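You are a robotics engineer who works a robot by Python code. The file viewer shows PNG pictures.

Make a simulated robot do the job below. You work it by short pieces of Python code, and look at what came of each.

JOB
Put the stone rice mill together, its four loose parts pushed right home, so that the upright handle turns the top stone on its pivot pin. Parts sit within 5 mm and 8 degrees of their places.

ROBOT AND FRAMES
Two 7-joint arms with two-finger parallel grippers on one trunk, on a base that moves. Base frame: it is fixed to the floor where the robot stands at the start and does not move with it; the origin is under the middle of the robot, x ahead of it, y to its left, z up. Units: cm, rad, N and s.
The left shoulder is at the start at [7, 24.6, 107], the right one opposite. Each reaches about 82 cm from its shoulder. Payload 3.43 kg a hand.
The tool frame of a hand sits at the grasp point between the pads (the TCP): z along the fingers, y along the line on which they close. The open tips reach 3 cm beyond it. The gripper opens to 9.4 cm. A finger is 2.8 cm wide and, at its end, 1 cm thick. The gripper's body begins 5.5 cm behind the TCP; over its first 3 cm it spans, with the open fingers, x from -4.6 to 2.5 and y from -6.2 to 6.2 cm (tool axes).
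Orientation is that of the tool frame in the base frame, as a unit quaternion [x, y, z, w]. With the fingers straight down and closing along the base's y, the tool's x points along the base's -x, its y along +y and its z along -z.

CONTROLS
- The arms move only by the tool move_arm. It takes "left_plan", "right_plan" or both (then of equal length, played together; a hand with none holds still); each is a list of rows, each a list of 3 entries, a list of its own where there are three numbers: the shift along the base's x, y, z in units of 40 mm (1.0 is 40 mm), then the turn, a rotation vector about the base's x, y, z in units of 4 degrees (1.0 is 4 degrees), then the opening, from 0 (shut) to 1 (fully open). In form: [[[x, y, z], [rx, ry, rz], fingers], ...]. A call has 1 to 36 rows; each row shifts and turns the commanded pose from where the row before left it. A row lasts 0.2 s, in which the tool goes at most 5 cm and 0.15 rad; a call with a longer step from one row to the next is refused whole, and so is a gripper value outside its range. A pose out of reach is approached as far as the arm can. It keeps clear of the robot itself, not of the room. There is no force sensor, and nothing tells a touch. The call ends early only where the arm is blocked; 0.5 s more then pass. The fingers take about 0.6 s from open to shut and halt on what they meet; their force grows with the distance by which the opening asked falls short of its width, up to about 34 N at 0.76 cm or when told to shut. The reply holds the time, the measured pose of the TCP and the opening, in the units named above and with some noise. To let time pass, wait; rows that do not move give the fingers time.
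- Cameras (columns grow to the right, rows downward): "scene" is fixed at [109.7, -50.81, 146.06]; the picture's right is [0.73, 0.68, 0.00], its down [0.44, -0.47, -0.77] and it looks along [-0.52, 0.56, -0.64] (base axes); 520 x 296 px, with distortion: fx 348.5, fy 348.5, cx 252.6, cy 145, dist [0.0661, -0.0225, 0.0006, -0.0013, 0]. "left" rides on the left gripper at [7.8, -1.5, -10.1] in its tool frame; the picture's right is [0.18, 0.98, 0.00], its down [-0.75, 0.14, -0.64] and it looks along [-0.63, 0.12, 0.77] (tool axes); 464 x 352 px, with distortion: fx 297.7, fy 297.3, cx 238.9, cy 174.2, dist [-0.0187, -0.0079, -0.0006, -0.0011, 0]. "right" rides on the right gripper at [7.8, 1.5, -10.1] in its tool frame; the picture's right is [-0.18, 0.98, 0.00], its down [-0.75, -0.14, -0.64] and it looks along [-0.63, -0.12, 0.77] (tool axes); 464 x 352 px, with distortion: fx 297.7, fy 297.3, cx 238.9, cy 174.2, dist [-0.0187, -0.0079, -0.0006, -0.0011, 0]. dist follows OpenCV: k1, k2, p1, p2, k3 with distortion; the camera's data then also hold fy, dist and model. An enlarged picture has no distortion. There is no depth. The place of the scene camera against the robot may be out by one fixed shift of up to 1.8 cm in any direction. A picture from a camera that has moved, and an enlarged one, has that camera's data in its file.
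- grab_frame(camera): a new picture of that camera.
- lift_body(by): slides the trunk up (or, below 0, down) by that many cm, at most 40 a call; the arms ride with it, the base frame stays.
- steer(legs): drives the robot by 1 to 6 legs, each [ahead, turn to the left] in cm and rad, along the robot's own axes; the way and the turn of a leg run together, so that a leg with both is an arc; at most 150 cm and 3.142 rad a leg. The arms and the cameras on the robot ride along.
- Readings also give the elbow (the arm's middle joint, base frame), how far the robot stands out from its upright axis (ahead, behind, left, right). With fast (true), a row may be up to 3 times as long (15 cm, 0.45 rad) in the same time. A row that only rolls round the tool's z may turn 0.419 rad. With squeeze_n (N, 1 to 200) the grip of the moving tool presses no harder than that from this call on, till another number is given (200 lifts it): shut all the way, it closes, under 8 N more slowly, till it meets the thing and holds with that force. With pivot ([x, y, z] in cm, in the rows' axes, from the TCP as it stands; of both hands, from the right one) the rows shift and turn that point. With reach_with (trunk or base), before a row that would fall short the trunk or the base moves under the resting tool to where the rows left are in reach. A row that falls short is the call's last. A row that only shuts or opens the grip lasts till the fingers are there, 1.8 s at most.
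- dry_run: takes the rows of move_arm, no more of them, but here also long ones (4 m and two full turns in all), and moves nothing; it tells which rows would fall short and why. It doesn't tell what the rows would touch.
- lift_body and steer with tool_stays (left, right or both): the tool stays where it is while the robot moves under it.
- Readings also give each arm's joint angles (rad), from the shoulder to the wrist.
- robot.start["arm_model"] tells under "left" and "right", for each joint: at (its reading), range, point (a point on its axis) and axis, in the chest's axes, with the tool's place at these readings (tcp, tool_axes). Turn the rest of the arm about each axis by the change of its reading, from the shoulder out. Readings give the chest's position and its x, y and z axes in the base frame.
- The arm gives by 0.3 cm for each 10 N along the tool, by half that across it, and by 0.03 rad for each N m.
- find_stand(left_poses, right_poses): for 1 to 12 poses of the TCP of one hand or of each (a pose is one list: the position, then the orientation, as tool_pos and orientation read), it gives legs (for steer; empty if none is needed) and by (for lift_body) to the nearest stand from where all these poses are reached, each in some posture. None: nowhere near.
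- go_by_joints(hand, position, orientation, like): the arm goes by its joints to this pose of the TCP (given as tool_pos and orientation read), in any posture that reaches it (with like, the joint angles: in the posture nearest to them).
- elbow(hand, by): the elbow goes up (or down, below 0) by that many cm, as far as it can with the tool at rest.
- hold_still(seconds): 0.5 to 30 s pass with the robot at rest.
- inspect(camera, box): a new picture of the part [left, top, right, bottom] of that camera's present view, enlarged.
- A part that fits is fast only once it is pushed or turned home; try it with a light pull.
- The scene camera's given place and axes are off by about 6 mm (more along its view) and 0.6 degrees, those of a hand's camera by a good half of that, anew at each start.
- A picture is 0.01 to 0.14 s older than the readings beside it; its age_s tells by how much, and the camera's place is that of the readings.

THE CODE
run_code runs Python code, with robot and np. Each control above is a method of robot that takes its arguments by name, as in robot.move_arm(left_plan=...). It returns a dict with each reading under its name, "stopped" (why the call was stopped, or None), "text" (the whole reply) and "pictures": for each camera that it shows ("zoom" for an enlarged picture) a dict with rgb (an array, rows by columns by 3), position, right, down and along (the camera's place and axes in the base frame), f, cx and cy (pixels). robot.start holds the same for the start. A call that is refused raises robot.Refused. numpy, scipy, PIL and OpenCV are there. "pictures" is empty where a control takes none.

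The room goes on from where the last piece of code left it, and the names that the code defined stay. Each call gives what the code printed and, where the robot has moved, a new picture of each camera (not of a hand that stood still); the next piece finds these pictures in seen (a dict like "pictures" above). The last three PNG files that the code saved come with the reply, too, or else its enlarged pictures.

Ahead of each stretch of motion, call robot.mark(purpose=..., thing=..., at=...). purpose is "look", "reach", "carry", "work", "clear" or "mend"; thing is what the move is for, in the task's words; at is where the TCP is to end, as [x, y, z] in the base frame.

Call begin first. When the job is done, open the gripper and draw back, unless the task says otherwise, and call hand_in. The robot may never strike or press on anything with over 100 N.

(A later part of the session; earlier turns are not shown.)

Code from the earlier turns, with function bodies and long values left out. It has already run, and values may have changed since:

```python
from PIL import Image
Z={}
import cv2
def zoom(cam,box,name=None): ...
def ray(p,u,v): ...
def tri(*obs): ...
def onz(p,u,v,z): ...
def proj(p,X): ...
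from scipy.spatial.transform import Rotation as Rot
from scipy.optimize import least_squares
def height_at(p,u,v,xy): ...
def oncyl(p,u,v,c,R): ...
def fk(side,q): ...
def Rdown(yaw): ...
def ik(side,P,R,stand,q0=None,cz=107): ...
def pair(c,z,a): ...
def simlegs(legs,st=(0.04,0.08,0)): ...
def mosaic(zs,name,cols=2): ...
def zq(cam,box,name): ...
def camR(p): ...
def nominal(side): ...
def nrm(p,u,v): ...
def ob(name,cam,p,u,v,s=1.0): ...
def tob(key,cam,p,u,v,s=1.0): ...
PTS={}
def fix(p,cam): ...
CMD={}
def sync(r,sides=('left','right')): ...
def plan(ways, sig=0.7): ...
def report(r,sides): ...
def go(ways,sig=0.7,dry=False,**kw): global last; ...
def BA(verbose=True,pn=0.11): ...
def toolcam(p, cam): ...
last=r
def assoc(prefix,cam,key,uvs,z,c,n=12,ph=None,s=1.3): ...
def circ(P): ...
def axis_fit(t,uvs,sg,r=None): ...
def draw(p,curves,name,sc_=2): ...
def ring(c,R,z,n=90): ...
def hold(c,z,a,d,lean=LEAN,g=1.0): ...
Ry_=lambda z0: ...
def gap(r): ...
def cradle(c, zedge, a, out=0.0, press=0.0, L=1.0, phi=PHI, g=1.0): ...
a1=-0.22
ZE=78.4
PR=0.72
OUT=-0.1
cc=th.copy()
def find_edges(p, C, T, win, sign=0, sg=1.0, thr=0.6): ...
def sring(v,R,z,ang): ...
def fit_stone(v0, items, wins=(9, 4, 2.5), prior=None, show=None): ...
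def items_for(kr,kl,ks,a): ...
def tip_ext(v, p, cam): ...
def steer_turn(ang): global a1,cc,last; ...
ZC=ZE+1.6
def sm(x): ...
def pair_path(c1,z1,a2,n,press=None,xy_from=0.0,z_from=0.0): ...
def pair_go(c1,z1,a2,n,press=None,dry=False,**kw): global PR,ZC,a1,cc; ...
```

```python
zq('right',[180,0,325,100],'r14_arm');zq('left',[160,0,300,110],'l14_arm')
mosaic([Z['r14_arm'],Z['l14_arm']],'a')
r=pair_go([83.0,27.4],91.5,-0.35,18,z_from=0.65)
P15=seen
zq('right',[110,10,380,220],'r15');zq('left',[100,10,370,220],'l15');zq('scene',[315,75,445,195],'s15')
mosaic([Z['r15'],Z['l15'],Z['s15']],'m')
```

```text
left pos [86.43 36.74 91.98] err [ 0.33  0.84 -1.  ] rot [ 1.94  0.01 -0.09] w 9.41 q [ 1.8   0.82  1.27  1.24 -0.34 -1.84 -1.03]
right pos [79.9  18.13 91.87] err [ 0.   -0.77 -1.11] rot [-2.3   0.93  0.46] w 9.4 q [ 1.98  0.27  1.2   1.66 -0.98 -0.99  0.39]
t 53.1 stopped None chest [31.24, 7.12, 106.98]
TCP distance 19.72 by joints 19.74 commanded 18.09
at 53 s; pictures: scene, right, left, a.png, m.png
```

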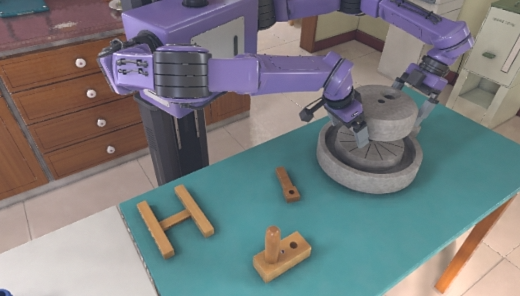

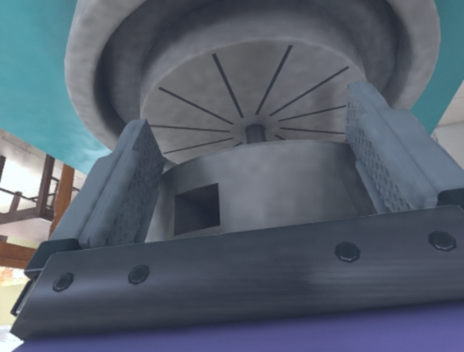

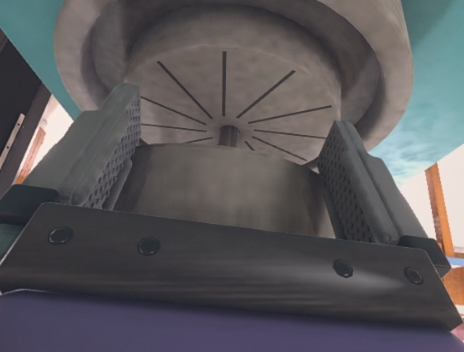

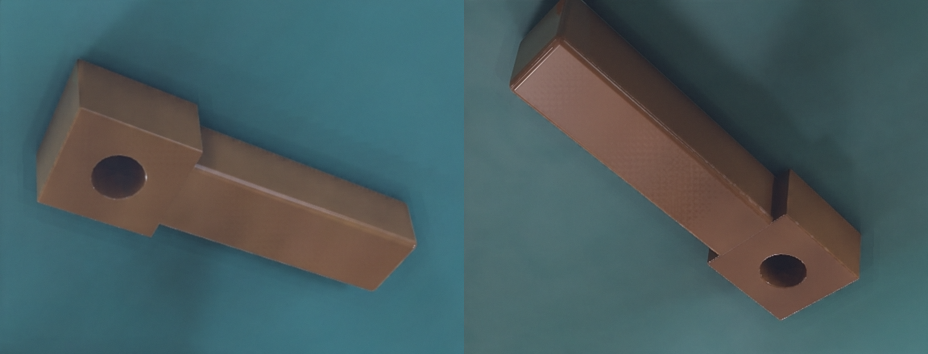

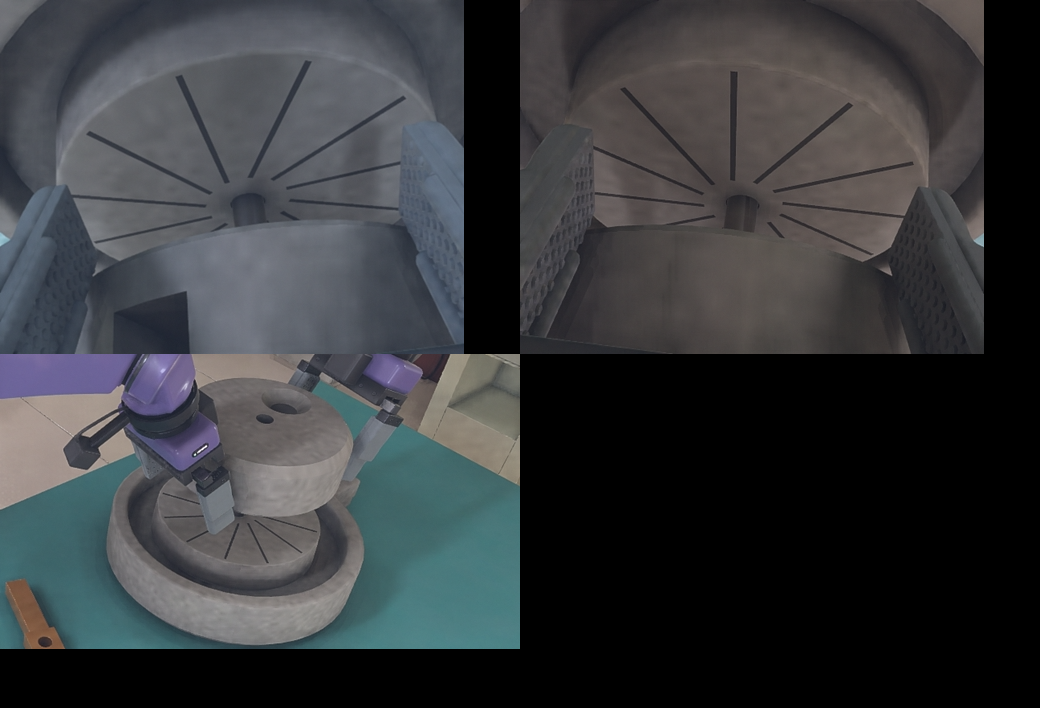

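```python
BC=np.array([83.27,27.18,83.58])
def groove(k,R): a=np.radians(19.6+30*k);return BC+[R*np.cos(a),R*np.sin(a),0]
GP=np.array([groove(k,R) for R in (8.63,2.11) for k in range(12)])
def moved(p,x):
    q=dict(p);q['position']=p['position']+x[:3];q['right'],q['down'],q['along']=(Rot.from_rotvec(x[3:]).as_matrix()@camR(p)).T;return q
def lock(p,uvs,sp=0.15,sr=0.003,extra=()):
    uvs=np.array(uvs,float);idx=[np.linalg.norm(proj(p,GP)-uv,axis=1).argmin() for uv in uvs]
    X=GP[idx]
    if len(extra): X=np.r_[X,[e[0] for e in extra]];uvs=np.r_[uvs,[e[1] for e in extra]]
    s=least_squares(lambda x:np.r_[(proj(moved(p,x),X)-uvs).ravel(),x[:3]/sp,x[3:]/sr],np.zeros(6),loss='soft_l1')
    print('lock',s.x[:3],np.degrees(s.x[3:]),'rms',np.sqrt(np.mean(s.fun[:-6]**2)).round(2));return s.x
xr=lock(fix(Z['r15'],'right'),[(88,133),(179,76),(308,62),(405,97),(211,192),(226,182),(251,177),(273,178),(287,188),(289,200),(206,205),(211,217)])
xl=lock(fix(Z['l15'],'left'),[(103,88),(214,72),(331,104),(393,163),(182,193),(193,184),(213,180),(236,182),(254,191),(262,204),(260,216),(183,205),(195,217)])
fr=moved(fix(Z['r15'],'right'),xr);fl=moved(fix(Z['l15'],'left'),xl);fs=fix(Z['s15'],'scene')
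d=np.degrees(a1)
it=[(fr,8.6,-0.4,-90+d-28,-90+d+28,30,0,1),(fl,8.6,-0.4,90+d-28,90+d+28,30,0,1),(fs,0.95,5.55,0,345,24,0,1),(fs,8.2,5.55,-70,30,25,0,0.5),(fs,8.2,5.55,130,170,12,0,1),(fs,9.0,0,-70,-10,25,0,1)]
v15,e=fit_stone([83.17,27.43,90.65,0,0],it,wins=(6,3,2),show='b');print(v15[:3],np.degrees(v15[3:]),e)
x6=lock(fix(Z['l6_pin'],'left'),[(194,31),(256,22),(309,47),(341,90),(343,143),(318,186),(178,201),(143,165),(150,65)])
f6=moved(fix(Z['l6_pin'],'left'),x6)
print('pin top',tri((f6,233,308),(fix(Z['s6_pin'],'scene'),259.5,129.5)))
```

```text
lock [-0.19 -0.32 -0.09] [ 0.23 -0.07 -0.  ] rms 4.18
lock [ 0.11  0.54 -0.12] [-0.25  0.09  0.32] rms 3.76
[83.16 27.42 90.5 ] [0.37 0.93] 0.42
lock [0.05 0.11 0.26] [0.02 0.02 0.09] rms 14.0
pin top (array([83.38, 26.82, 89.34]), [0.01, 0.01])
at 53 s; pictures: b.png
```

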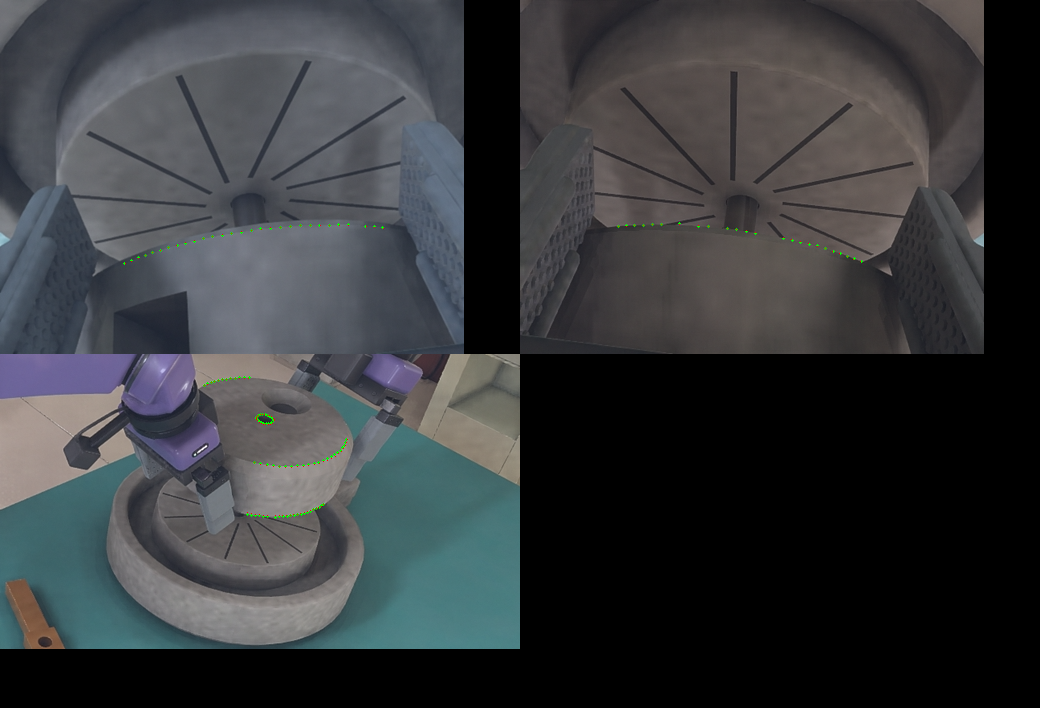

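```python
def polar(p,uvs,z=83.58,c=BC):
    X=np.array([onz(p,*uv,z) for uv in uvs]);return np.c_[np.degrees(np.arctan2(X[:,1]-c[1],X[:,0]-c[0]))%360,np.hypot(X[:,0]-c[0],X[:,1]-c[1])],X
U4=[(179,72),(248,63),(311,90),(350,145),(355,209),(327,265),(157,287),(118,238),(105,176),(127,115)]
A,X=polar(fix(Z['l4_pin'],'left'),U4);c_,R_=circ(X);print(c_,R_,polar(fix(Z['l4_pin'],'left'),U4,c=c_)[0].T)
UR=[(88,133),(179,76),(308,62),(405,97),(211,192),(226,182),(251,177),(273,178),(287,188),(289,200),(206,205),(211,217)]
UL=[(103,88),(214,72),(331,104),(393,163),(182,193),(193,184),(213,180),(236,182),(254,191),(262,204),(260,216),(183,205),(195,217)]
print(polar(fix(Z['r15'],'right'),UR)[0].T);print(polar(fix(Z['l15'],'left'),UL)[0].T)
```

```text
[83.33 26.98] 2.0875801825815583 [[121.17  90.85  61.22  31.28   1.56 331.61 240.78 210.83 180.9  151.3 ]
 [  2.09   2.09   2.1    2.09   2.09   2.07   2.11   2.07   2.09   2.08]]
[[292.41 260.69 228.8  196.97 311.08 279.99 239.52 203.57 167.12 136.9  341.98  10.49]
 [  8.45   8.28   8.21   8.4    1.96   1.79   1.64   1.8    1.93   2.14   2.17   2.47]]
[[112.74  80.24  47.5   15.64 169.96 139.25  98.53  53.21  13.63 337.73 309.69 197.34 223.85]
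 [  8.18   8.03   8.11   8.38   2.12   1.72   1.42   1.49   1.7    2.03   2.52   2.48   2.81]]
at 53 s; pictures: none, as the robot has not moved
```

```python
def groove(k,R,ph): a=np.radians(ph+30*k);return BC+[R*np.cos(a),R*np.sin(a),0]
GP=np.array([groove(k,R,ph) for R,ph in ((8.63,19.6),(2.1,1.1)) for k in range(12)])
def lock(p,uvs,sp=0.25,sr=0.004):
    uvs=np.array(uvs,float);x=np.zeros(6)
    X=np.array([onz(p,*uv,83.58) for uv in uvs]);inner=np.hypot(*(X[:,:2]-BC[:2]).T)<5
    c_,_=circ(X[inner]);X[:,:2]-=c_-BC[:2]
    G=GP[[np.linalg.norm(GP-a,axis=1).argmin() for a in X]]
    s=least_squares(lambda x:np.r_[(proj(moved(p,x),G)-uvs).ravel(),x[:3]/sp,x[3:]/sr],x,loss='soft_l1')
    print('lock',s.x[:3],np.degrees(s.x[3:]),'rms',np.sqrt(np.mean(s.fun[:-6]**2)).round(2));return s.x
xr=lock(fix(Z['r15'],'right'),UR);xl=lock(fix(Z['l15'],'left'),UL)
fr=moved(fix(Z['r15'],'right'),xr);fl=moved(fix(Z['l15'],'left'),xl)
it=[(fr,8.6,-0.4,-90+d-28,-90+d+28,30,0,1),(fl,8.6,-0.4,90+d-28,90+d+28,30,0,1),(fs,0.95,5.55,0,345,24,0,1),(fs,8.2,5.55,-70,30,25,0,0.5),(fs,8.2,5.55,130,170,12,0,1),(fs,9.0,0,-70,-10,25,0,1)]
v15,e=fit_stone([83.17,27.43,90.5,0,0],it,wins=(6,3,2),show='b');print(v15[:3],np.degrees(v15[3:]),e)
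x6=lock(fix(Z['l6_pin'],'left'),[(194,31),(256,22),(309,47),(341,90),(343,143),(318,186),(178,201),(143,165),(150,65)])
f6=moved(fix(Z['l6_pin'],'left'),x6)
print('pin top',tri((f6,233,308),(fix(Z['s6_pin'],'scene'),259.5,129.5)))
zq('scene',[350,105,400,150],'s15b')
print(proj(fix(Z['s6_pin'],'scene'),[BC,BC+[0,0,5.75]]))
```

```text
lock [-0.13 -0.16 -0.25] [ 0.07 -0.1   0.07] rms 0.69
lock [ 0.1   0.32 -0.22] [ 0.08 -0.05 -0.04] rms 0.64
[83.1  27.53 90.41] [0.72 0.92] 0.51
lock [-0.08  0.32  0.01] [0.04 0.   0.09] rms 0.84
pin top (array([83.27, 27.09, 89.15]), [0.01, 0.01])
[[239.28 201.16]
 [260.83 126.34]]
at 53 s; pictures: b.png
```

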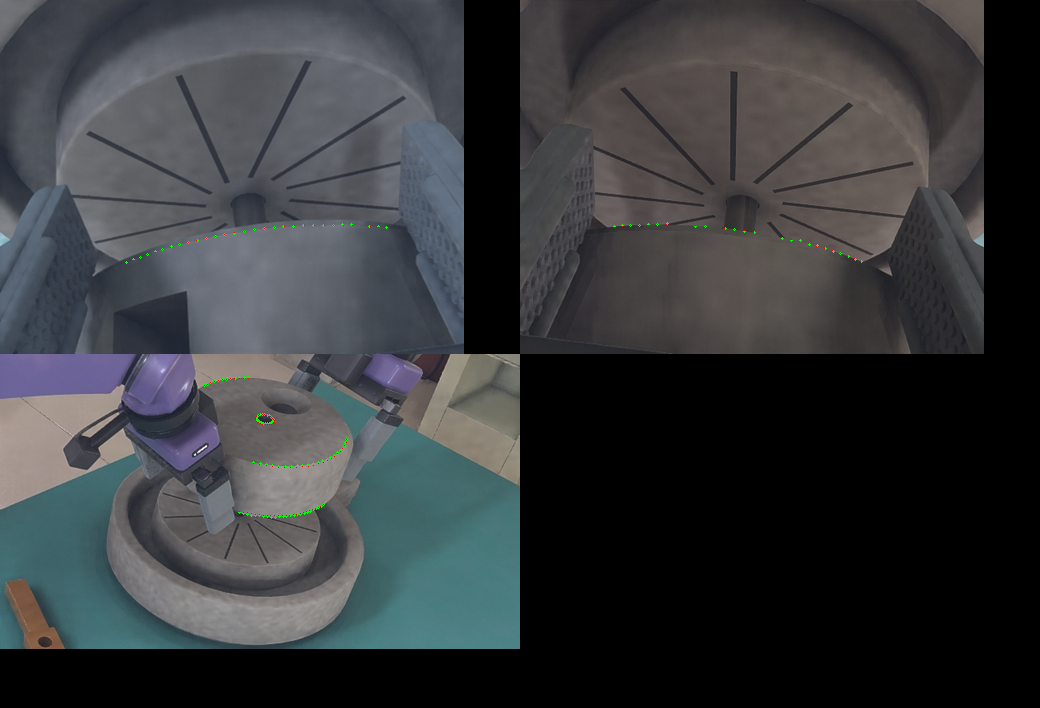

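```python
def toolpose(f,cam):
    t=toolcam(f,cam);Rt=camR(f)@camR(t).T;return f['position']-Rt@t['position'],Rt
Cs=[]
for f,cam in [(fr,'right'),(fl,'left')]:
    p_,R_=toolpose(f,cam);Cs.append([p_+R_@np.array([-1.42,y,2.07]) for y in(-4.7,4.7)]);print(cam,p_,np.array(Cs[-1]))
C4=np.array(Cs).reshape(4,3);print('centre',C4.mean(0),'radii',np.linalg.norm(C4-C4.mean(0),axis=1))
A=np.c_[C4[:,:2]-C4.mean(0)[:2],np.ones(4)];print('slopes deg',np.degrees(np.linalg.lstsq(A,C4[:,2],rcond=None)[0][:2]))
v,e=fit_stone([83.17,27.43,90.5,0,0],it[2:],wins=(4,3,2),prior=[1,1,0.05,1,1]);print('scene only',v[:3],np.degrees(v[3:]),e)
it2=[(fr,8.6,-0.4,-90+d-28,-90+d+28,30,0,1),(fl,8.6,-0.4,90+d-28,90+d+28,30,0,1)]
v,e=fit_stone([*C4.mean(0),0,0],it2,wins=(3,2),prior=[1,1,1,0.005,0.005],show='b');print('hands only',v[:3],np.degrees(v[3:]),e)
```

```text
right [79.9  17.98 91.62] [[85.05 18.44 90.34]
 [76.2  21.61 90.39]]
left [86.57 36.93 91.67] [[81.39 36.48 90.49]
 [90.23 33.28 90.39]]
centre [83.21 27.45 90.4 ] radii [9.19 9.13 9.21 9.11]
slopes deg [-0.34  0.41]
scene only [83.69 26.09 91.39] [ 1.5  -1.23] 0.24
hands only [83.31 27.36 90.41] [ 0.   -0.02] 0.23
at 53 s; pictures: b.png
```

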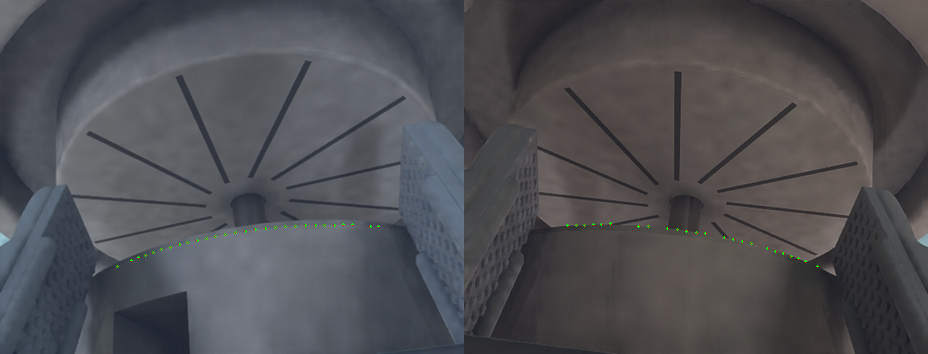

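```python
print(onz(fs,264.5,65,96.05))
r=pair_go(cc+[0.05,-0.3],ZC-1.6,a1,6,z_from=0.2)
ez=np.mean([r[s+'_tool_pos'][2]-CMD[s]['p'][2] for s in CMD]);print('ez',ez)
if ez<-0.8:
    r=pair_go(cc,ZC-3.6,a1,8)
    ez=np.mean([r[s+'_tool_pos'][2]-CMD[s]['p'][2] for s in CMD]);print('ez',ez)
zq('right',[110,40,380,250],'r16');zq('left',[100,40,370,250],'l16');zq('scene',[315,85,445,195],'s16')
mosaic([Z['r16'],Z['l16'],Z['s16']],'m')
```

```text
[83.22 27.37 96.05]
left pos [86.47 36.28 90.34] err [ 0.32  0.68 -1.04] rot [ 1.86 -0.02  0.09] w 9.41 q [ 1.78  0.81  1.26  1.25 -0.37 -1.8  -1.06]
right pos [79.9  17.67 90.29] err [-0.05 -0.93 -1.09] rot [-2.27  1.09  0.5 ] w 9.4 q [ 1.96  0.27  1.17  1.67 -1.01 -0.96  0.38]
t 54.7 stopped None chest [31.23, 7.11, 106.98]
TCP distance 19.74 by joints 19.71 commanded 18.09
ez -1.0692122480463198
left pos [86.39 36.25 86.75] err [ 0.24  0.65 -1.03] rot [ 2.01 -0.08 -0.08] w 9.41 q [ 1.71  0.81  1.27  1.24 -0.43 -1.73 -1.11]
right pos [79.85 17.61 86.6 ] err [-0.1  -0.99 -1.18] rot [-2.3   0.93  0.46] w 9.4 q [ 1.9   0.26  1.13  1.67 -1.11 -0.89  0.39]
t 56.7 stopped None chest [31.21, 7.07, 106.96]
TCP distance 19.75 by joints 19.72 commanded 18.09
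ez -1.1092122480463331
at 57 s; pictures: scene, right, left, m.png
```

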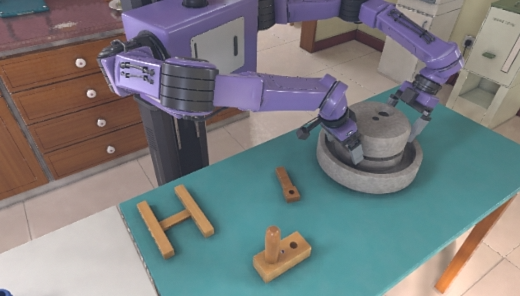

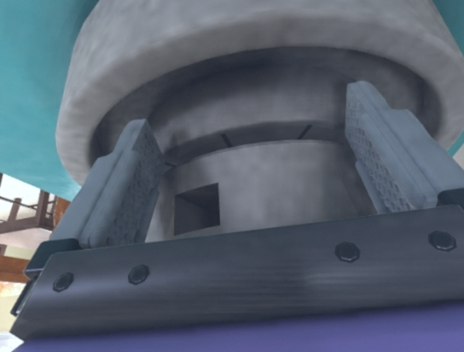

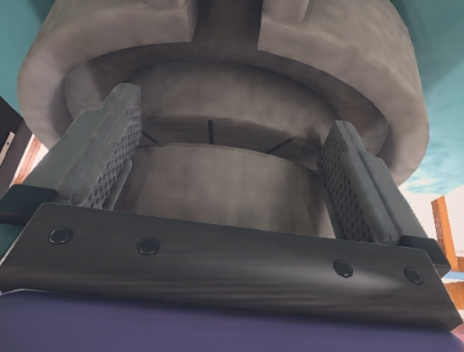

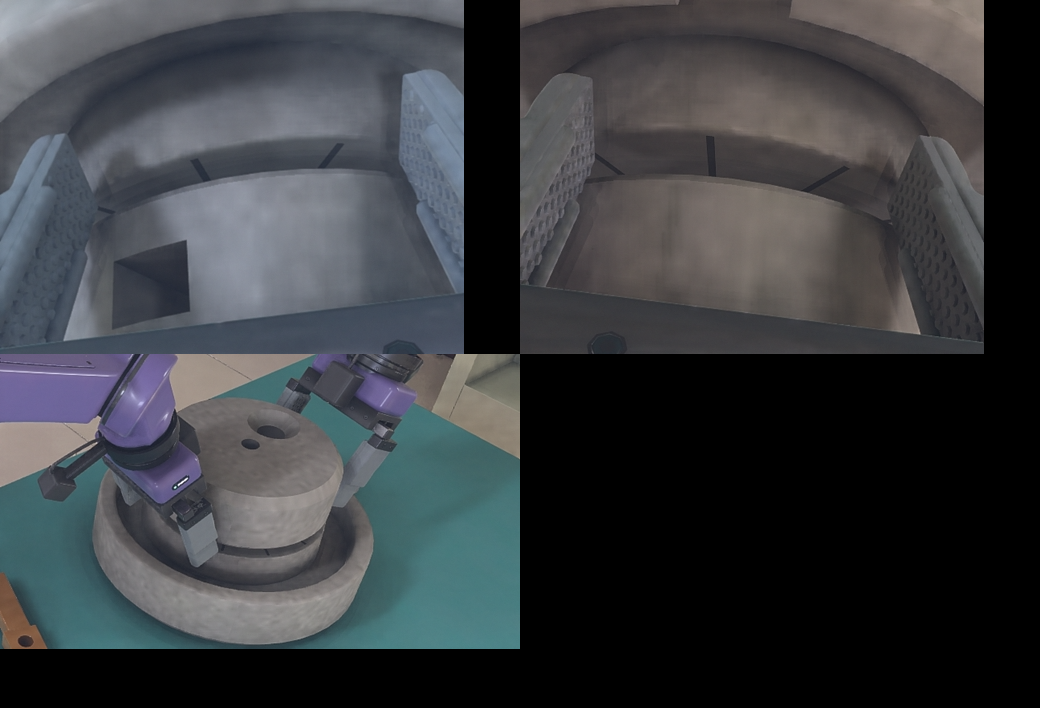

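```python
W=[(3,cradle(cc,ZC-0.85,a1,out=OUT,press=PR)),(6,cradle(cc,ZC-1.15,a1,out=OUT+0.9,press=PR)),(3,cradle(cc,ZC-1.15,a1,out=OUT+1.6,press=PR))]
r=go(W,sig=0.5);gap(r)
P17=seen
zq('right',[110,40,380,250],'r17');zq('left',[100,40,370,250],'l17');zq('scene',[315,85,445,195],'s17');zq('right',[160,150,260,245],'r17_sock')
mosaic([Z['r17'],Z['l17'],Z['s17'],Z['r17_sock']],'m')
```

```text
left pos [86.48 36.75 86.54] err [-0.22 -0.35 -0.09] rot [ 0.12 -0.29 -0.19] w 9.33 q [ 1.68  0.81  1.27  1.2  -0.39 -1.74 -1.16]
right pos [79.22 16.71 86.71] err [-0.18 -0.39  0.08] rot [-0.07 -0.02 -0.02] w 9.39 q [ 1.92  0.3   1.11  1.73 -1.16 -0.82  0.41]
t 60.2 stopped None chest [30.7, 6.75, 106.88]
TCP distance 21.32 by joints 21.26 commanded 21.29
at 60 s; pictures: scene, right, left, m.png
```

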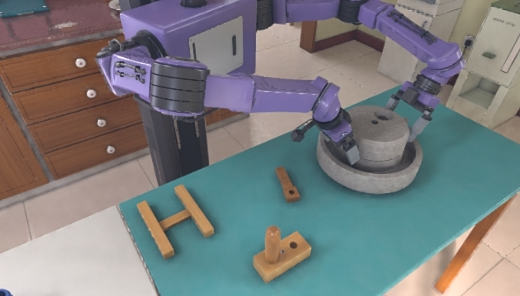

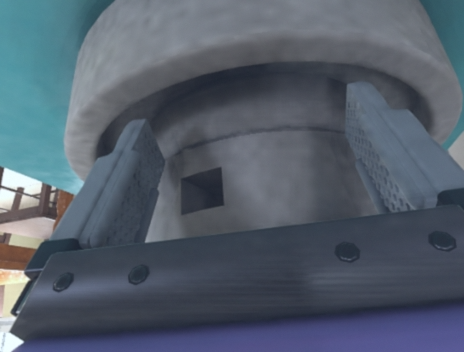

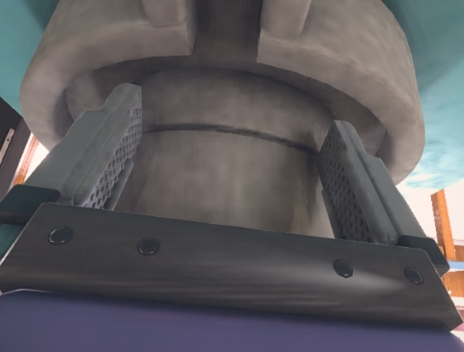

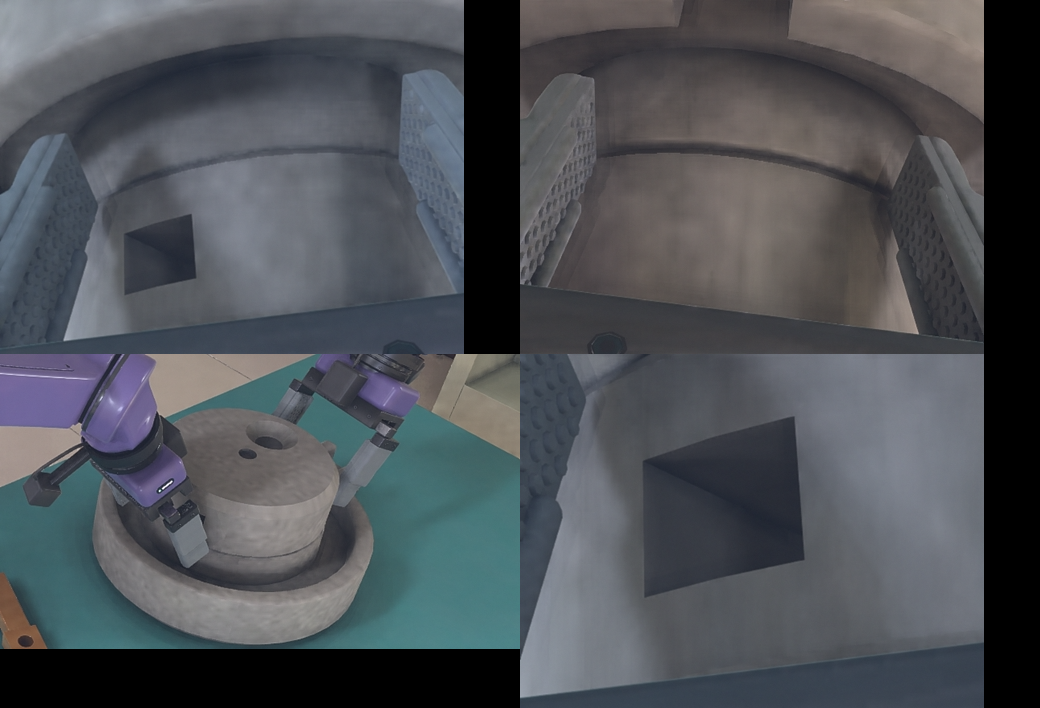

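```python
for s in CMD: CMD[s]['p']=CMD[s]['p']+[-0.2,-0.37,0]
fs=fix(Z['s17'],'scene')
print('top hole height',height_at(fs,247.5,100,BC))
f=fix(Z['r17_sock'],'right')
SK=np.array([oncyl(f,*uv,BC,9.0) for uv in [(123,106),(275,62),(284,206),(125,243)]])
print(SK,np.degrees(np.arctan2(SK[:,1]-BC[1],SK[:,0]-BC[0])),np.linalg.norm(SK[0]-SK[1]))
print('floor edge end',onz(f,280,183,SK[0,2]),np.linalg.norm(onz(f,280,183,SK[0,2])-SK[0]))
print('seam',oncyl(fix(Z['r17'],'right'),280,153,BC,8.8),oncyl(fix(Z['l17'],'left'),180,153,BC,8.8))
for a in [('ah4','right','r14_arm',78,107),('ah1','right','r14_arm',201,151),('ah2','right','r14_arm',152,236),('ah3','right','r14_arm',38,201),('armhole','right','r14_arm',119,177),
 ('at1','right','r14_arm',416,243),('at2','right','r14_arm',374,291),('an1','right','r14_arm',195,168),('an2','right','r14_arm',159,225),
 ('ah2','left','l14_arm',323,215),('ah3','left','l14_arm',395,279),('ah4','left','l14_arm',317,320),('ah1','left','l14_arm',244,262),('armhole','left','l14_arm',319,270),
 ('at2','left','l14_arm',95,38),('at1','left','l14_arm',46,88),('an2','left','l14_arm',310,220),('an1','left','l14_arm',254,252),
 ('at1','scene','s_arm',161,47),('at2','scene','s_arm',207,39),('ah1','scene','s_arm',204,168),('ah2','scene','s_arm',276,154),('an1','scene','s_arm',217,165),('an2','scene','s_arm',264,156),
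 ('ah4b','scene','s_arm',229,253),('ah4b','right','r14_arm',80,59),('ah3b','scene','s_arm',302,238),('ah3b','left','l14_arm',395,234),('at1b','scene','s_arm',160,74),('at1b','right','r14_arm',407,205)]:
    ob(a[0],a[1],Z[a[2]],a[3],a[4],1.5)
sol=BA()
```

```text
top hole height [83.17 27.14 89.48]
[[84.23 18.23 85.64]
 [81.68 18.32 85.67]
 [81.69 18.32 87.69]
 [84.22 18.23 87.68]] [ -83.87 -100.19 -100.1   -83.93] 2.5547208952781766
floor edge end [84.51 22.86 85.64] 4.636909591110965
seam [79.04 19.46 83.98] [84.71 35.86 84.18]
scene [ 0.67  0.84 -0.35] [-0.09  0.21 -0.07]
left [ 0.29  0.08 -0.05] [-0.11 -0.24 -0.33]
right [-0.46  0.11  0.36] [ 0.17 -0.24  0.08]
grip [ 1.38  2.95  4.77  2.39  3.95  2.17 -6.39] cost 24.8 maxres 2.3 25
ah1 [74.03  0.65 77.72] [0.07 0.08 0.13]
ah2 [75.78  3.46 77.77] [0.07 0.08 0.13]
ah3 [78.78  1.59 77.77] [0.07 0.08 0.13]
ah3b [78.74  1.67 75.94] [0.08 0.09 0.14]
ah4 [77.04 -1.21 77.73] [0.07 0.08 0.13]
ah4b [76.97 -1.17 75.88] [0.07 0.13 0.19]
an1 [74.25  1.2  77.71] [0.07 0.08 0.13]
an2 [75.49  3.09 77.73] [0.07 0.08 0.13]
armhole [76.39  1.15 77.74] [0.07 0.08 0.13]
at1 [67.59  5.24 77.71] [0.08 0.08 0.13]
at1b [67.57  5.34 75.95] [0.13 0.26 0.29]
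at2 [68.75  7.16 77.75] [0.08 0.08 0.13]
basehole [83.18 27.21 83.73] [0.1  0.1  0.15]
g00 [91.34 30.07 83.72] [0.12 0.11 0.17]
g02 [84.78 35.75 83.6 ] [0.13 0.16 0.19]
g04 [76.64 32.74 83.84] [0.12 0.14 0.19]
g05 [74.73 28.67 83.82] [0.1  0.1  0.16]
g06 [75.1  24.27 83.79] [0.1  0.1  0.15]
g07 [77.66 20.64 83.78] [0.1  0.1  0.15]
g08 [81.67 18.74 83.8 ] [0.11 0.12 0.16]
g10 [89.69 21.66 83.71] [0.14 0.13 0.21]
g11 [91.68 25.67 83.75] [0.12 0.11 0.17]
htop [ 85.64 -17.82  89.44] [0.08 0.09 0.14]
nail [ 86.36 -14.91  79.46] [0.08 0.09 0.17]
pintop [ 87.09 -12.01  84.88] [0.07 0.07 0.13]
rkFL [90.2  -9.72 79.26] [0.08 0.08 0.16]
rkFLb [90.21 -9.72 75.95] [0.08 0.08 0.19]
rkNL [85.38 -8.55 79.3 ] [0.08 0.07 0.15]
rkNLb [85.43 -8.54 75.93] [0.08 0.08 0.17]
rkNR [ 82.56 -20.14  79.2 ] [0.09 0.09 0.17]
tophole [ 60.49 -24.41  84.08] [0.1  0.08 0.18]
at 60 s; pictures: none, as the robot has not moved
```

```python
a=Z['r17_sock']['rgb'][50:260,110:300].astype(float).mean(2);a=cv2.GaussianBlur(a,(0,0),1.5);lo_=a.min()
Image.fromarray(cv2.resize(np.clip((a-lo_)/22*255,0,255).astype(np.uint8),None,fx=3,fy=3,interpolation=cv2.INTER_CUBIC)).save('a.png')
hc=np.mean([PTS[k] for k in ['ah1','ah2','ah3','ah4']],0);tc=(PTS['at1']+PTS['at2'])/2
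e=(hc-tc)[:2];e/=np.linalg.norm(e);ang=np.arctan2(e[1],e[0]);print(hc,np.degrees(ang),np.linalg.norm((hc-tc)[:2]))
PA=np.radians(21)
def Rlean(ang,phi): return Rdown(ang+np.pi)@Rot.from_euler('y',-phi).as_matrix()
Ra=Rlean(ang,PA);tip=np.r_[hc[:2]-0.15*e,76.22+1.4*np.sin(PA)];pa=tip-3*Ra[:,2];print(pa)
cl,cr=CMD['left'],CMD['right'];u=np.array([-np.sin(a1),np.cos(a1),0])
W=[(2,{'left':(cl['p']+2.5*u+[0,0,2.5],None,1.0),'right':(cr['p']-2.5*u+[0,0,2.0],None,1.0)}),
   (2,{'left':(cl['p']+6*u+[-1.5,0,7],None,1.0),'right':(cr['p']-6.5*u+[0.5,0,2.5],Rlean(np.radians(-98),np.radians(26)),0.9)}),
   (9,{'left':([72,46,100],Rdown(-1.1),1.0),'right':(pa+[0.3,-0.2,3.5],Ra,0.6)})]
go(W,dry=True)
robot.mark(purpose='reach',thing='wooden arm',at=[float(x) for x in pa])
r=go(W)
P18=seen
```

```text
[76.41  1.12 77.75] -31.636648569217325 9.671534951073939
[77.2   0.64 79.52]
17 rows every row is in reach
left pos [ 72.02  46.03 100.01] err [0.02 0.03 0.01] rot [-0.26  0.02 -0.41] w 9.33 q [ 2.36  1.34  1.06  1.94 -0.56 -2.17  0.17]
right pos [77.56  0.47 83.07] err [0.06 0.03 0.05] rot [ 0.14  0.04 -0.13] w 5.71 q [ 1.66  0.62  1.29  1.65 -0.67 -1.59 -1.13]
t 64.1 stopped None chest [30.69, 6.76, 106.87]
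at 64 s; pictures: scene, right, left, a.png
```

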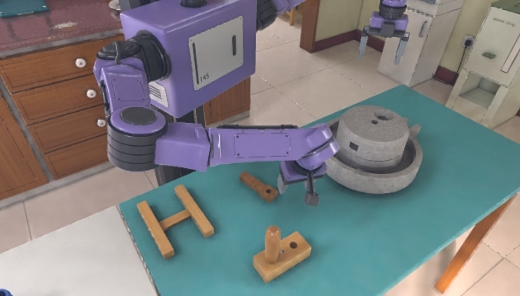

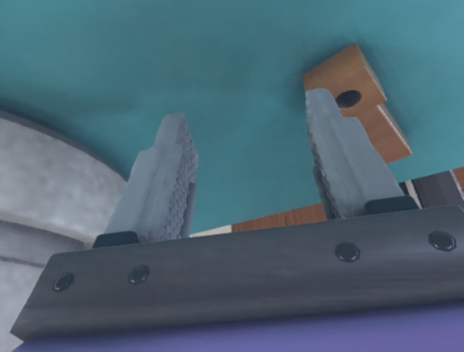

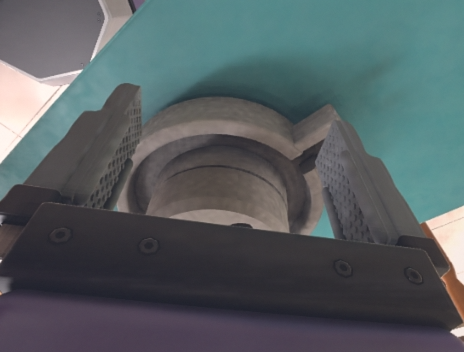

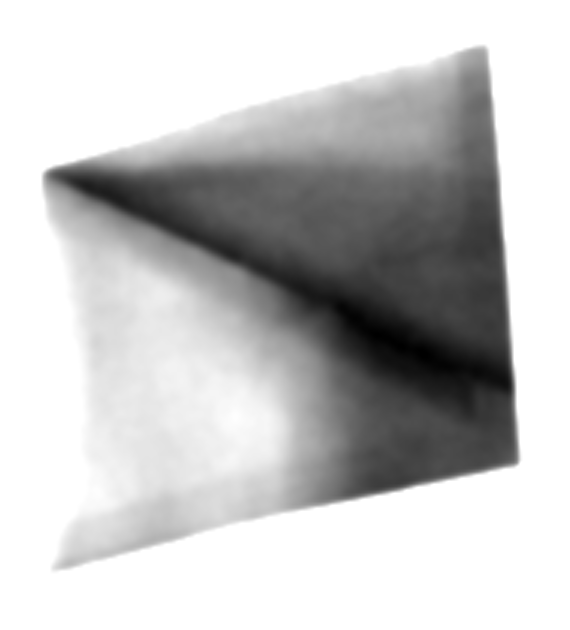

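```python
zq('scene',[225,160,300,212],'s18_arm');zq('right',[285,30,430,175],'r18_arm');zq('scene',[320,95,430,180],'s18_mill');zq('scene',[245,215,325,285],'s18_rack')
mosaic([Z['s18_arm'],Z['r18_arm'],Z['s18_mill'],Z['s18_rack']],'m')
```

```text
at 64 s; pictures: m.png
```

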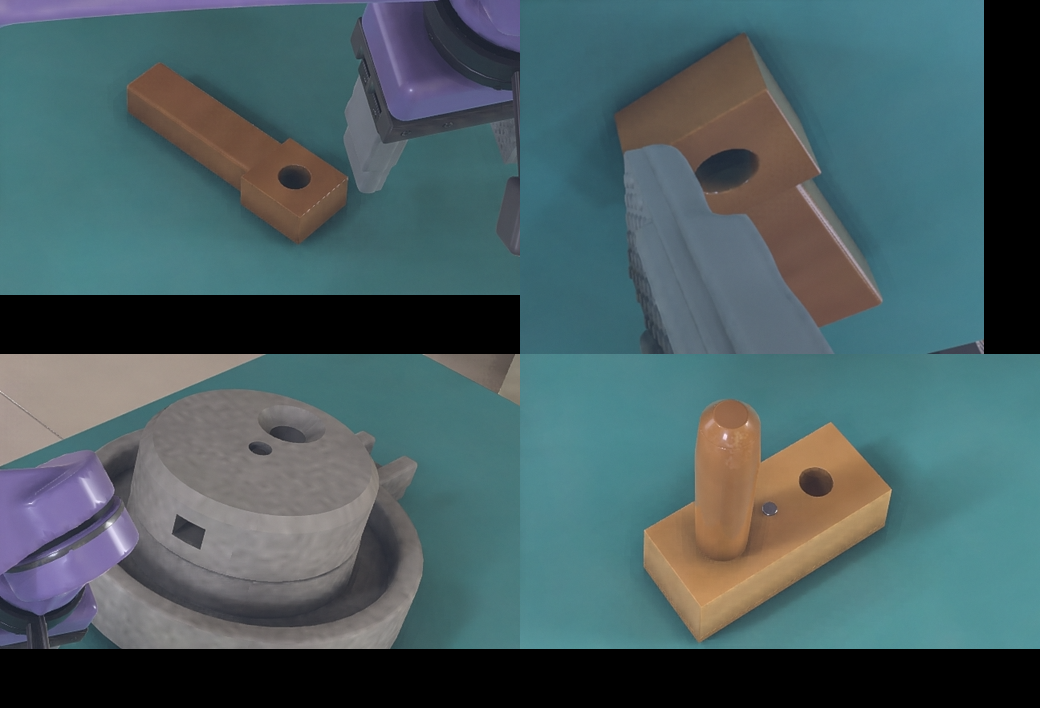

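```python
f=fix(Z['s18_arm'],'scene');g=fix(Z['r18_arm'],'right')
N={k:onz(f,*uv,77.74) for k,uv in dict(h1=(241,177),h2=(291,139),h3=(348,178),h4=(301,217),t1=(127,86),t2=(160,63),hole=(294,177)).items()};print(N)
print({k:onz(g,*uv,77.74) for k,uv in dict(h4=(246,88),h1=(301,173),t1=(362,302),hole=(205,171)).items()})
hc=np.mean([N[k] for k in ['h1','h2','h3','h4']],0);tc=(N['t1']+N['t2'])/2
e=(hc-tc)[:2];e/=np.linalg.norm(e);ang=np.arctan2(e[1],e[0]);print(hc,np.degrees(ang),np.linalg.norm((hc-tc)[:2]))
fm=fix(Z['s18_mill'],'scene');BC2=PTS['basehole'].copy()
ctr=onz(fm,260,94.5,BC2[2]+5.95);print('stone centre',ctr)
SK=np.array([oncyl(fm,*uv,BC2,9.0) for uv in [(176,160),(206,173),(201,195),(172,181)]])
print(SK,np.degrees(np.arctan2(SK[:,1]-BC2[1],SK[:,0]-BC2[0])))
```

```text
{'h1': array([70.06, -4.37, 77.74]), 'h2': array([70.17, -1.  , 77.74]), 'h3': array([73.68, -1.06, 77.74]), 'h4': array([73.64, -4.31, 77.74]), 't1': array([62.13, -3.76, 77.74]), 't2': array([62.19, -1.54, 77.74]), 'hole': array([71.83, -2.71, 77.74])}
{'h4': array([73.44, -4.27, 77.74]), 'h1': array([69.81, -4.23, 77.74]), 't1': array([61.95, -3.61, 77.74]), 'hole': array([71.65, -2.54, 77.74])}
[71.89 -2.68 77.74] -0.20615200506823333 9.727562965614775
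stone centre [83.11 27.11 89.68]
[[81.38 18.39 87.36]
 [83.95 18.24 87.65]
 [84.   18.25 85.51]
 [81.46 18.38 85.33]] [-101.57  -85.13  -84.79 -101.03]
at 64 s; pictures: none, as the robot has not moved
```

```python
hc=np.array([71.8,-2.64,77.74]);ang=np.radians(-0.8);e=np.array([np.cos(ang),np.sin(ang)])
Ra=Rlean(ang,PA);tip=np.r_[hc[:2]-0.15*e,76.22+1.4*np.sin(PA)];pa=tip-3*Ra[:,2];print(pa)
W=[(4.5,{'right':(pa+[0.2,0,3.2],Ra,0.6)}),(0.5,{'right':(pa+[0.1,0,2.4],Ra,0.6)})]
go(W,sig=0.6,dry=True)
robot.mark(purpose='reach',thing='wooden arm',at=[float(x) for x in pa])
r=go(W,sig=0.6)
zq('right',[170,50,330,230],'r19');zq('scene',[225,150,310,212],'s19')
mosaic([Z['r19'],Z['s19']],'m')
```

```text
[72.73 -2.65 79.52]
7 rows every row is in reach
right pos [73.1 -2.6 82. ] err [0.27 0.05 0.08] rot [ 0.04 -0.02 -0.26] w 5.71 q [ 1.64  0.67  1.29  1.8  -0.68 -1.77 -1.46]
t 66.0 stopped None chest [30.75, 6.92, 106.81]
at 66 s; pictures: scene, right, m.png
```

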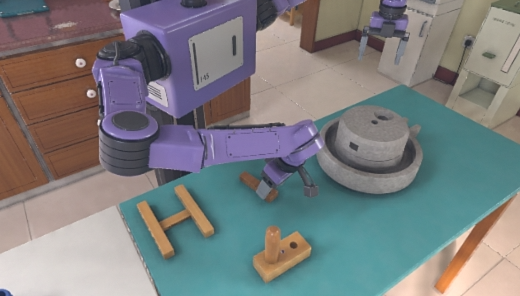

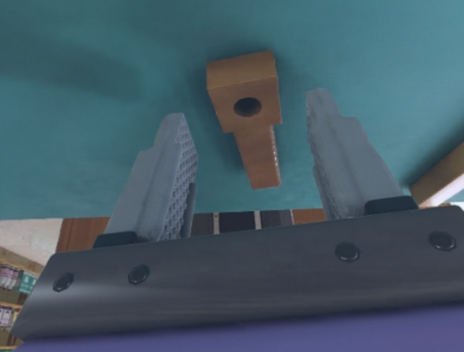

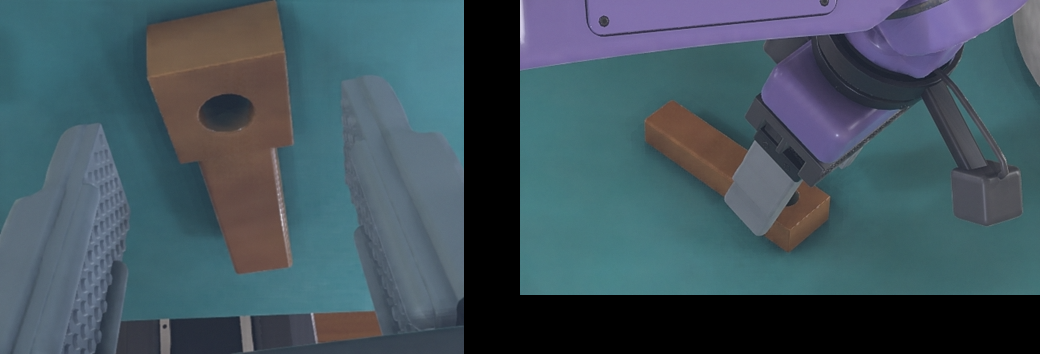

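```python
ARM=dict(nL=[1.77,1.66,0],nR=[1.77,-1.66,0],fL=[-1.77,1.66,0],fR=[-1.77,-1.66,0],bL=[1.77,1.66,-1.8],bR=[1.77,-1.66,-1.8],tL=[-9.65,1.125,0],tR=[-9.65,-1.125,0],hole=[0,0,0])
def pnp(p,obs,model,p0,R0,sp=2,sr=0.1):
    X=np.array([model[k] for k in obs],float);U=np.array(list(obs.values()),float)
    def f(x): return np.r_[(proj(p,p0+x[:3]+X@(Rot.from_rotvec(x[3:]).as_matrix()@R0).T)-U).ravel(),x[:3]/sp,x[3:]/sr]
    s=least_squares(f,np.zeros(6),loss='soft_l1');return p0+s.x[:3],Rot.from_rotvec(s.x[3:]).as_matrix()@R0,np.sqrt(np.mean(s.fun[:-6]**2)).round(2)
o19=dict(nL=(147,80),nR=(284,52),fL=(181,162),fR=(292,146),bL=(149,28),bR=(276,1),tL=(236,273),tR=(291,267),hole=(227,113))
f=fix(Z['r19'],'right');p_,R_,e_=pnp(f,o19,ARM,hc,np.eye(3));tp,tR=toolpose(f,'right')
print(p_,np.degrees(Rot.from_matrix(R_).as_rotvec()),e_,'tool',tp,'head-tool',p_-tp,'wanted',np.r_[hc[:2],77.73]-pa)
```

```text
[71.85 -2.62 77.79] [-0.57 -0.33 -0.77] 1.03 tool [73.06 -2.58 81.94] head-tool [-1.21 -0.03 -4.15] wanted [-0.93  0.01 -1.79]
at 66 s; pictures: none, as the robot has not moved
```

```python
c=CMD['right'];tg=c['p']+np.array([-0.28,-0.04,-2.33])
r=go([(2.5,{'right':(tg,None,0.5)})],sig=0.6)
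r=robot.move_arm(right_plan=[[[0,0,0],[0,0,0],0.0]]);CMD['right']['g']=0.0;last=r;report(r,['right'])
zq('right',[180,80,320,230],'r20');zq('scene',[225,150,310,212],'s20')
mosaic([Z['r20'],Z['s20']],'m')
```

```text
right pos [72.67 -2.65 79.64] err [0.12 0.04 0.05] rot [ 0.15  0.2  -0.28] w 4.67 q [ 1.58  0.67  1.29  1.79 -0.74 -1.74 -1.47]
t 67.8 stopped None chest [30.78, 6.96, 106.92]
right pos [72.68 -2.63 79.61] err [0.13 0.06 0.02] rot [ 0.15  0.2  -0.28] w 3.34 q [ 1.58  0.67  1.29  1.79 -0.74 -1.74 -1.47]
t 68.4 stopped None chest [30.79, 6.96, 106.92]
at 68 s; pictures: scene, right, m.png
```

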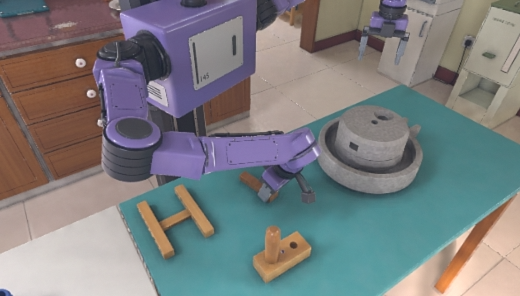

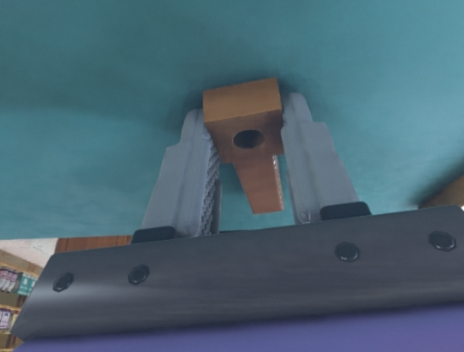

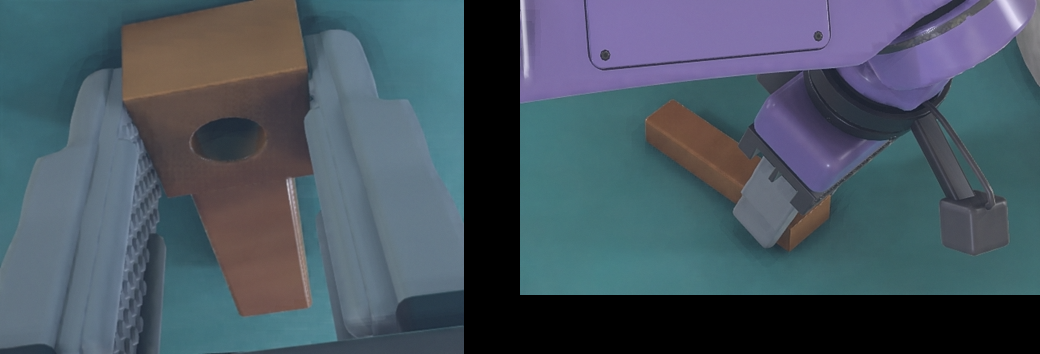

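```python
o20=dict(nL=(123,102),nR=(306,68),fL=(164,196),bL=(122,25),tL=(242,316),tR=(311,308),hole=(228,139.5))
t=toolcam(Z['r20'],'right');tp,tR=toolpose(fix(Z['r20'],'right'),'right')
AP,AR,e_=pnp(t,o20,ARM,tR.T@(p_-tp),tR.T,sr=0.01)
print(AP,np.degrees(Rot.from_matrix(AR).as_rotvec()),e_,'world',tp+tR@AP,np.degrees(Rot.from_matrix(tR@AR).as_rotvec()))
def arm_pose(sa,rtip,zc,lat=0.0):
    # tool pose that puts the tenon's tip centre at radius rtip from the mill's axis
    Rw=Rot.from_euler('z',sa).as_matrix();tipw=np.r_[BC2[:2],zc]+Rw@[rtip,lat,0]
    origin=tipw-Rw@[-9.65,0,-0.9];Rt=Rw@AR.T;return origin-Rt@AP,Rt
sa=np.radians(-92.6);p1,R1=arm_pose(sa,10.1,86.65);p2,_=arm_pose(sa,12.5,86.9)
c=CMD['right'];print(p1)
W=[(1.5,{'right':(c['p']+[0,0,3.5],None,0)}),(3,{'right':(c['p']+[2.2,1.0,9.3],Rlean(np.radians(-22),PA),0)}),(9.5,{'right':(p2,R1,0)}),(1.5,{'right':(p1,R1,0)})]
go(W,dry=True)
robot.mark(purpose='carry',thing='wooden arm',at=[float(x) for x in arm_pose(sa,4.5,86.65)[0]])
r=go(W)
zq('right',[180,80,320,230],'r21');zq('right',[228,170,310,232],'r21b');zq('scene',[320,125,385,175],'s21')
mosaic([Z['r21'],Z['r21b'],Z['s21']],'m')
```

```text
[-0.04 -0.    1.91] [176.32  -1.16 -33.65] 1.36 world [71.93 -2.5  78.01] [-0.31 -0.32 -0.43]
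[82.23  6.74 89.31]
20 rows every row is in reach
right pos [82.41  6.71 89.45] err [ 0.18 -0.03  0.14] rot [ 0.17 -0.06 -0.12] w 3.34 q [ 1.9   0.55  1.17  1.7  -0.84 -1.14 -0.15]
t 72.6 stopped None chest [30.77, 6.87, 107.27]
at 73 s; pictures: scene, right, m.png
```

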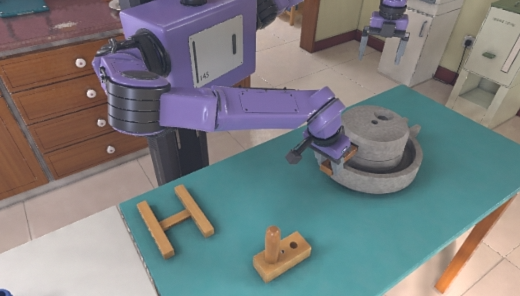

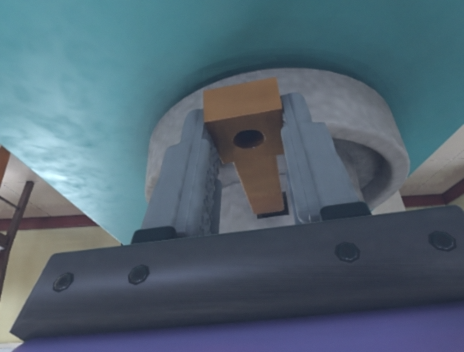

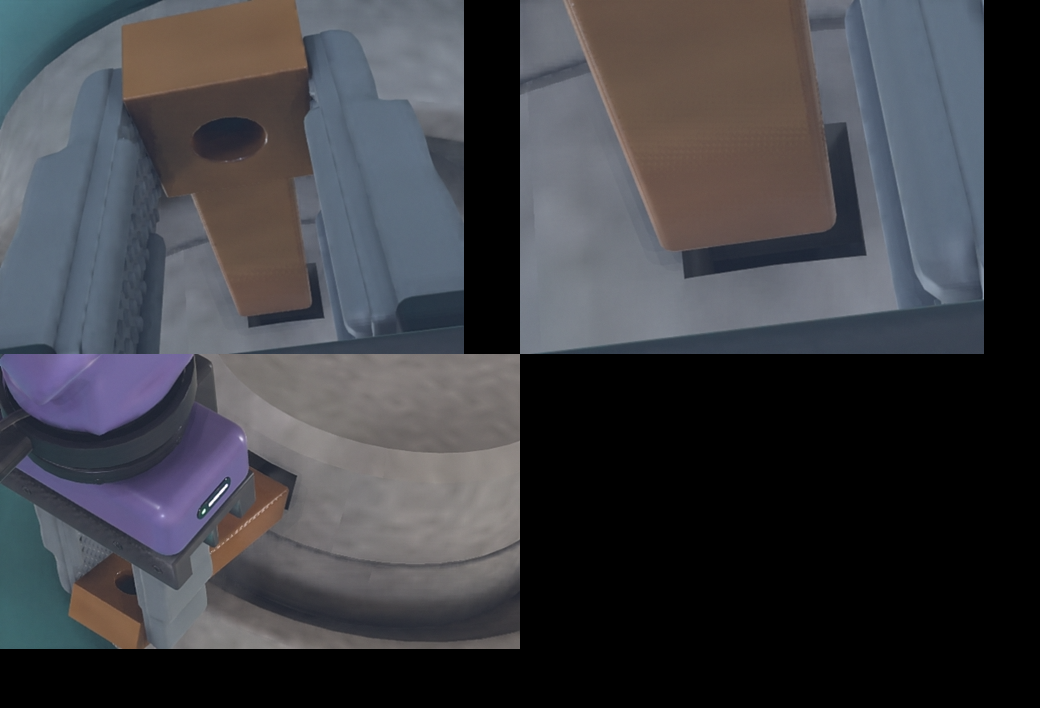

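```python
g=fix(Z['r21b'],'right');f=fix(Z['s21'],'scene')
T,e1=tri((g,143,251),(f,288,135));Sx,e2=tri((g,164,278),(f,297,122));print(T,e1,Sx,e2)
Rw=Rot.from_euler('z',sa).as_matrix();print('socket corner - tip corner (radial,lat,z)',Rw.T@(Sx-T), 'R of socket corner',np.linalg.norm(Sx[:2]-BC2[:2]))
for zz in [T[2]-0.2,T[2],T[2]+0.2]:
    a_,b_=onz(g,143,251,zz),onz(g,317,230,zz);print('tip',zz,Rw.T@((a_+b_)/2-np.r_[BC2[:2],0]),np.linalg.norm(a_-b_))
for R in [8.8,9.0,9.2]:
    q=np.array([oncyl(g,*uv,BC2,R) for uv in [(164,278),(346,256),(327,123)]]);print('sock',R,Rw.T@((q[0]+q[1])/2-np.r_[BC2[:2],0]),np.linalg.norm(q[0]-q[1]),q[:,2])
print('scene tip height',height_at(f,288,135,T),height_at(f,284,156,T),'socket',height_at(f,297,122,Sx),height_at(f,291,155,Sx))
tp,tR=toolpose(g,'right');print(tp,tp+tR@(AP+AR@[-9.65,1.125,0]),np.degrees(Rot.from_matrix(tR@AR).as_euler('xyz')))
```

```text
[84.18 16.97 87.69] [0.11, 0.11] [84.07 17.88 87.79] [0.1, 0.1]
socket corner - tip corner (radial,lat,z) [-0.9  -0.15  0.1 ] R of socket corner 9.372070158858397
tip 87.49 [ 9.38  0.29 87.49] 2.3860637040950894
tip 87.69 [ 9.91  0.26 87.69] 2.3262201099638085
tip 87.89 [10.44  0.23 87.89] 2.276356738299158
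sock 8.8 [ 8.71  0.04 87.67] 2.546652877129144 [87.66 87.68 85.65]
sock 9.0 [ 8.91  0.02 87.74] 2.5232577033684893 [87.73 87.75 85.74]
sock 9.2 [ 9.11  0.01 87.81] 2.4999012020038474 [87.8  87.82 85.83]
scene tip height [84.22 16.99 87.57] [84.28 17.01 86.38] socket [84.11 17.9  87.68] [84.21 17.93 85.81]
[82.4   6.85 89.41] [84.09 17.17 87.7 ] [ -0.17   0.28 -93.05]
at 73 s; pictures: none, as the robot has not moved
```

```python
c=CMD['right'];base_p=c['p']+Rw@[0,-0.24,-0.02];inw=-Rw[:,0]
e0=np.array([0.13,0.02,0.08])
def give(r): return float(-(np.array(r['right_tool_pos'])-CMD['right']['p']-e0)@inw)
r=go([(1.5,{'right':(base_p+0.4*inw,None,0)}),(2.5,{'right':(base_p+1.5*inw,None,0)})],sig=0.5);print('give',give(r));adv=1.5
if give(r)<0.25:
    robot.mark(purpose='work',thing='wooden arm',at=[float(x) for x in base_p+5.6*inw])
    adv=5.0;r=go([(6,{'right':(base_p+adv*inw,None,0)})],sig=0.5);print('give',give(r))
zq('right',[180,80,320,230],'r22');zq('scene',[320,125,385,175],'s22')
mosaic([Z['r22'],Z['s22']],'m')
```

```text
right pos [82.24  8.36 89.48] err [0.18 0.11 0.19] rot [ 0.17 -0.06 -0.12] w 3.34 q [ 1.9   0.5   1.19  1.68 -0.84 -1.14 -0.12]
t 74.1 stopped None chest [30.71, 6.97, 106.9]
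give -0.09284976658362856
right pos [82.44 11.74 89.49] err [ 0.22 -0.01  0.2 ] rot [ 0.25  0.02 -0.11] w 3.34 q [ 1.89  0.39  1.19  1.59 -0.82 -1.12 -0.1 ]
t 76.1 stopped None chest [30.7, 6.96, 106.9]
give 0.02155710989790161
at 76 s; pictures: scene, right, m.png
```

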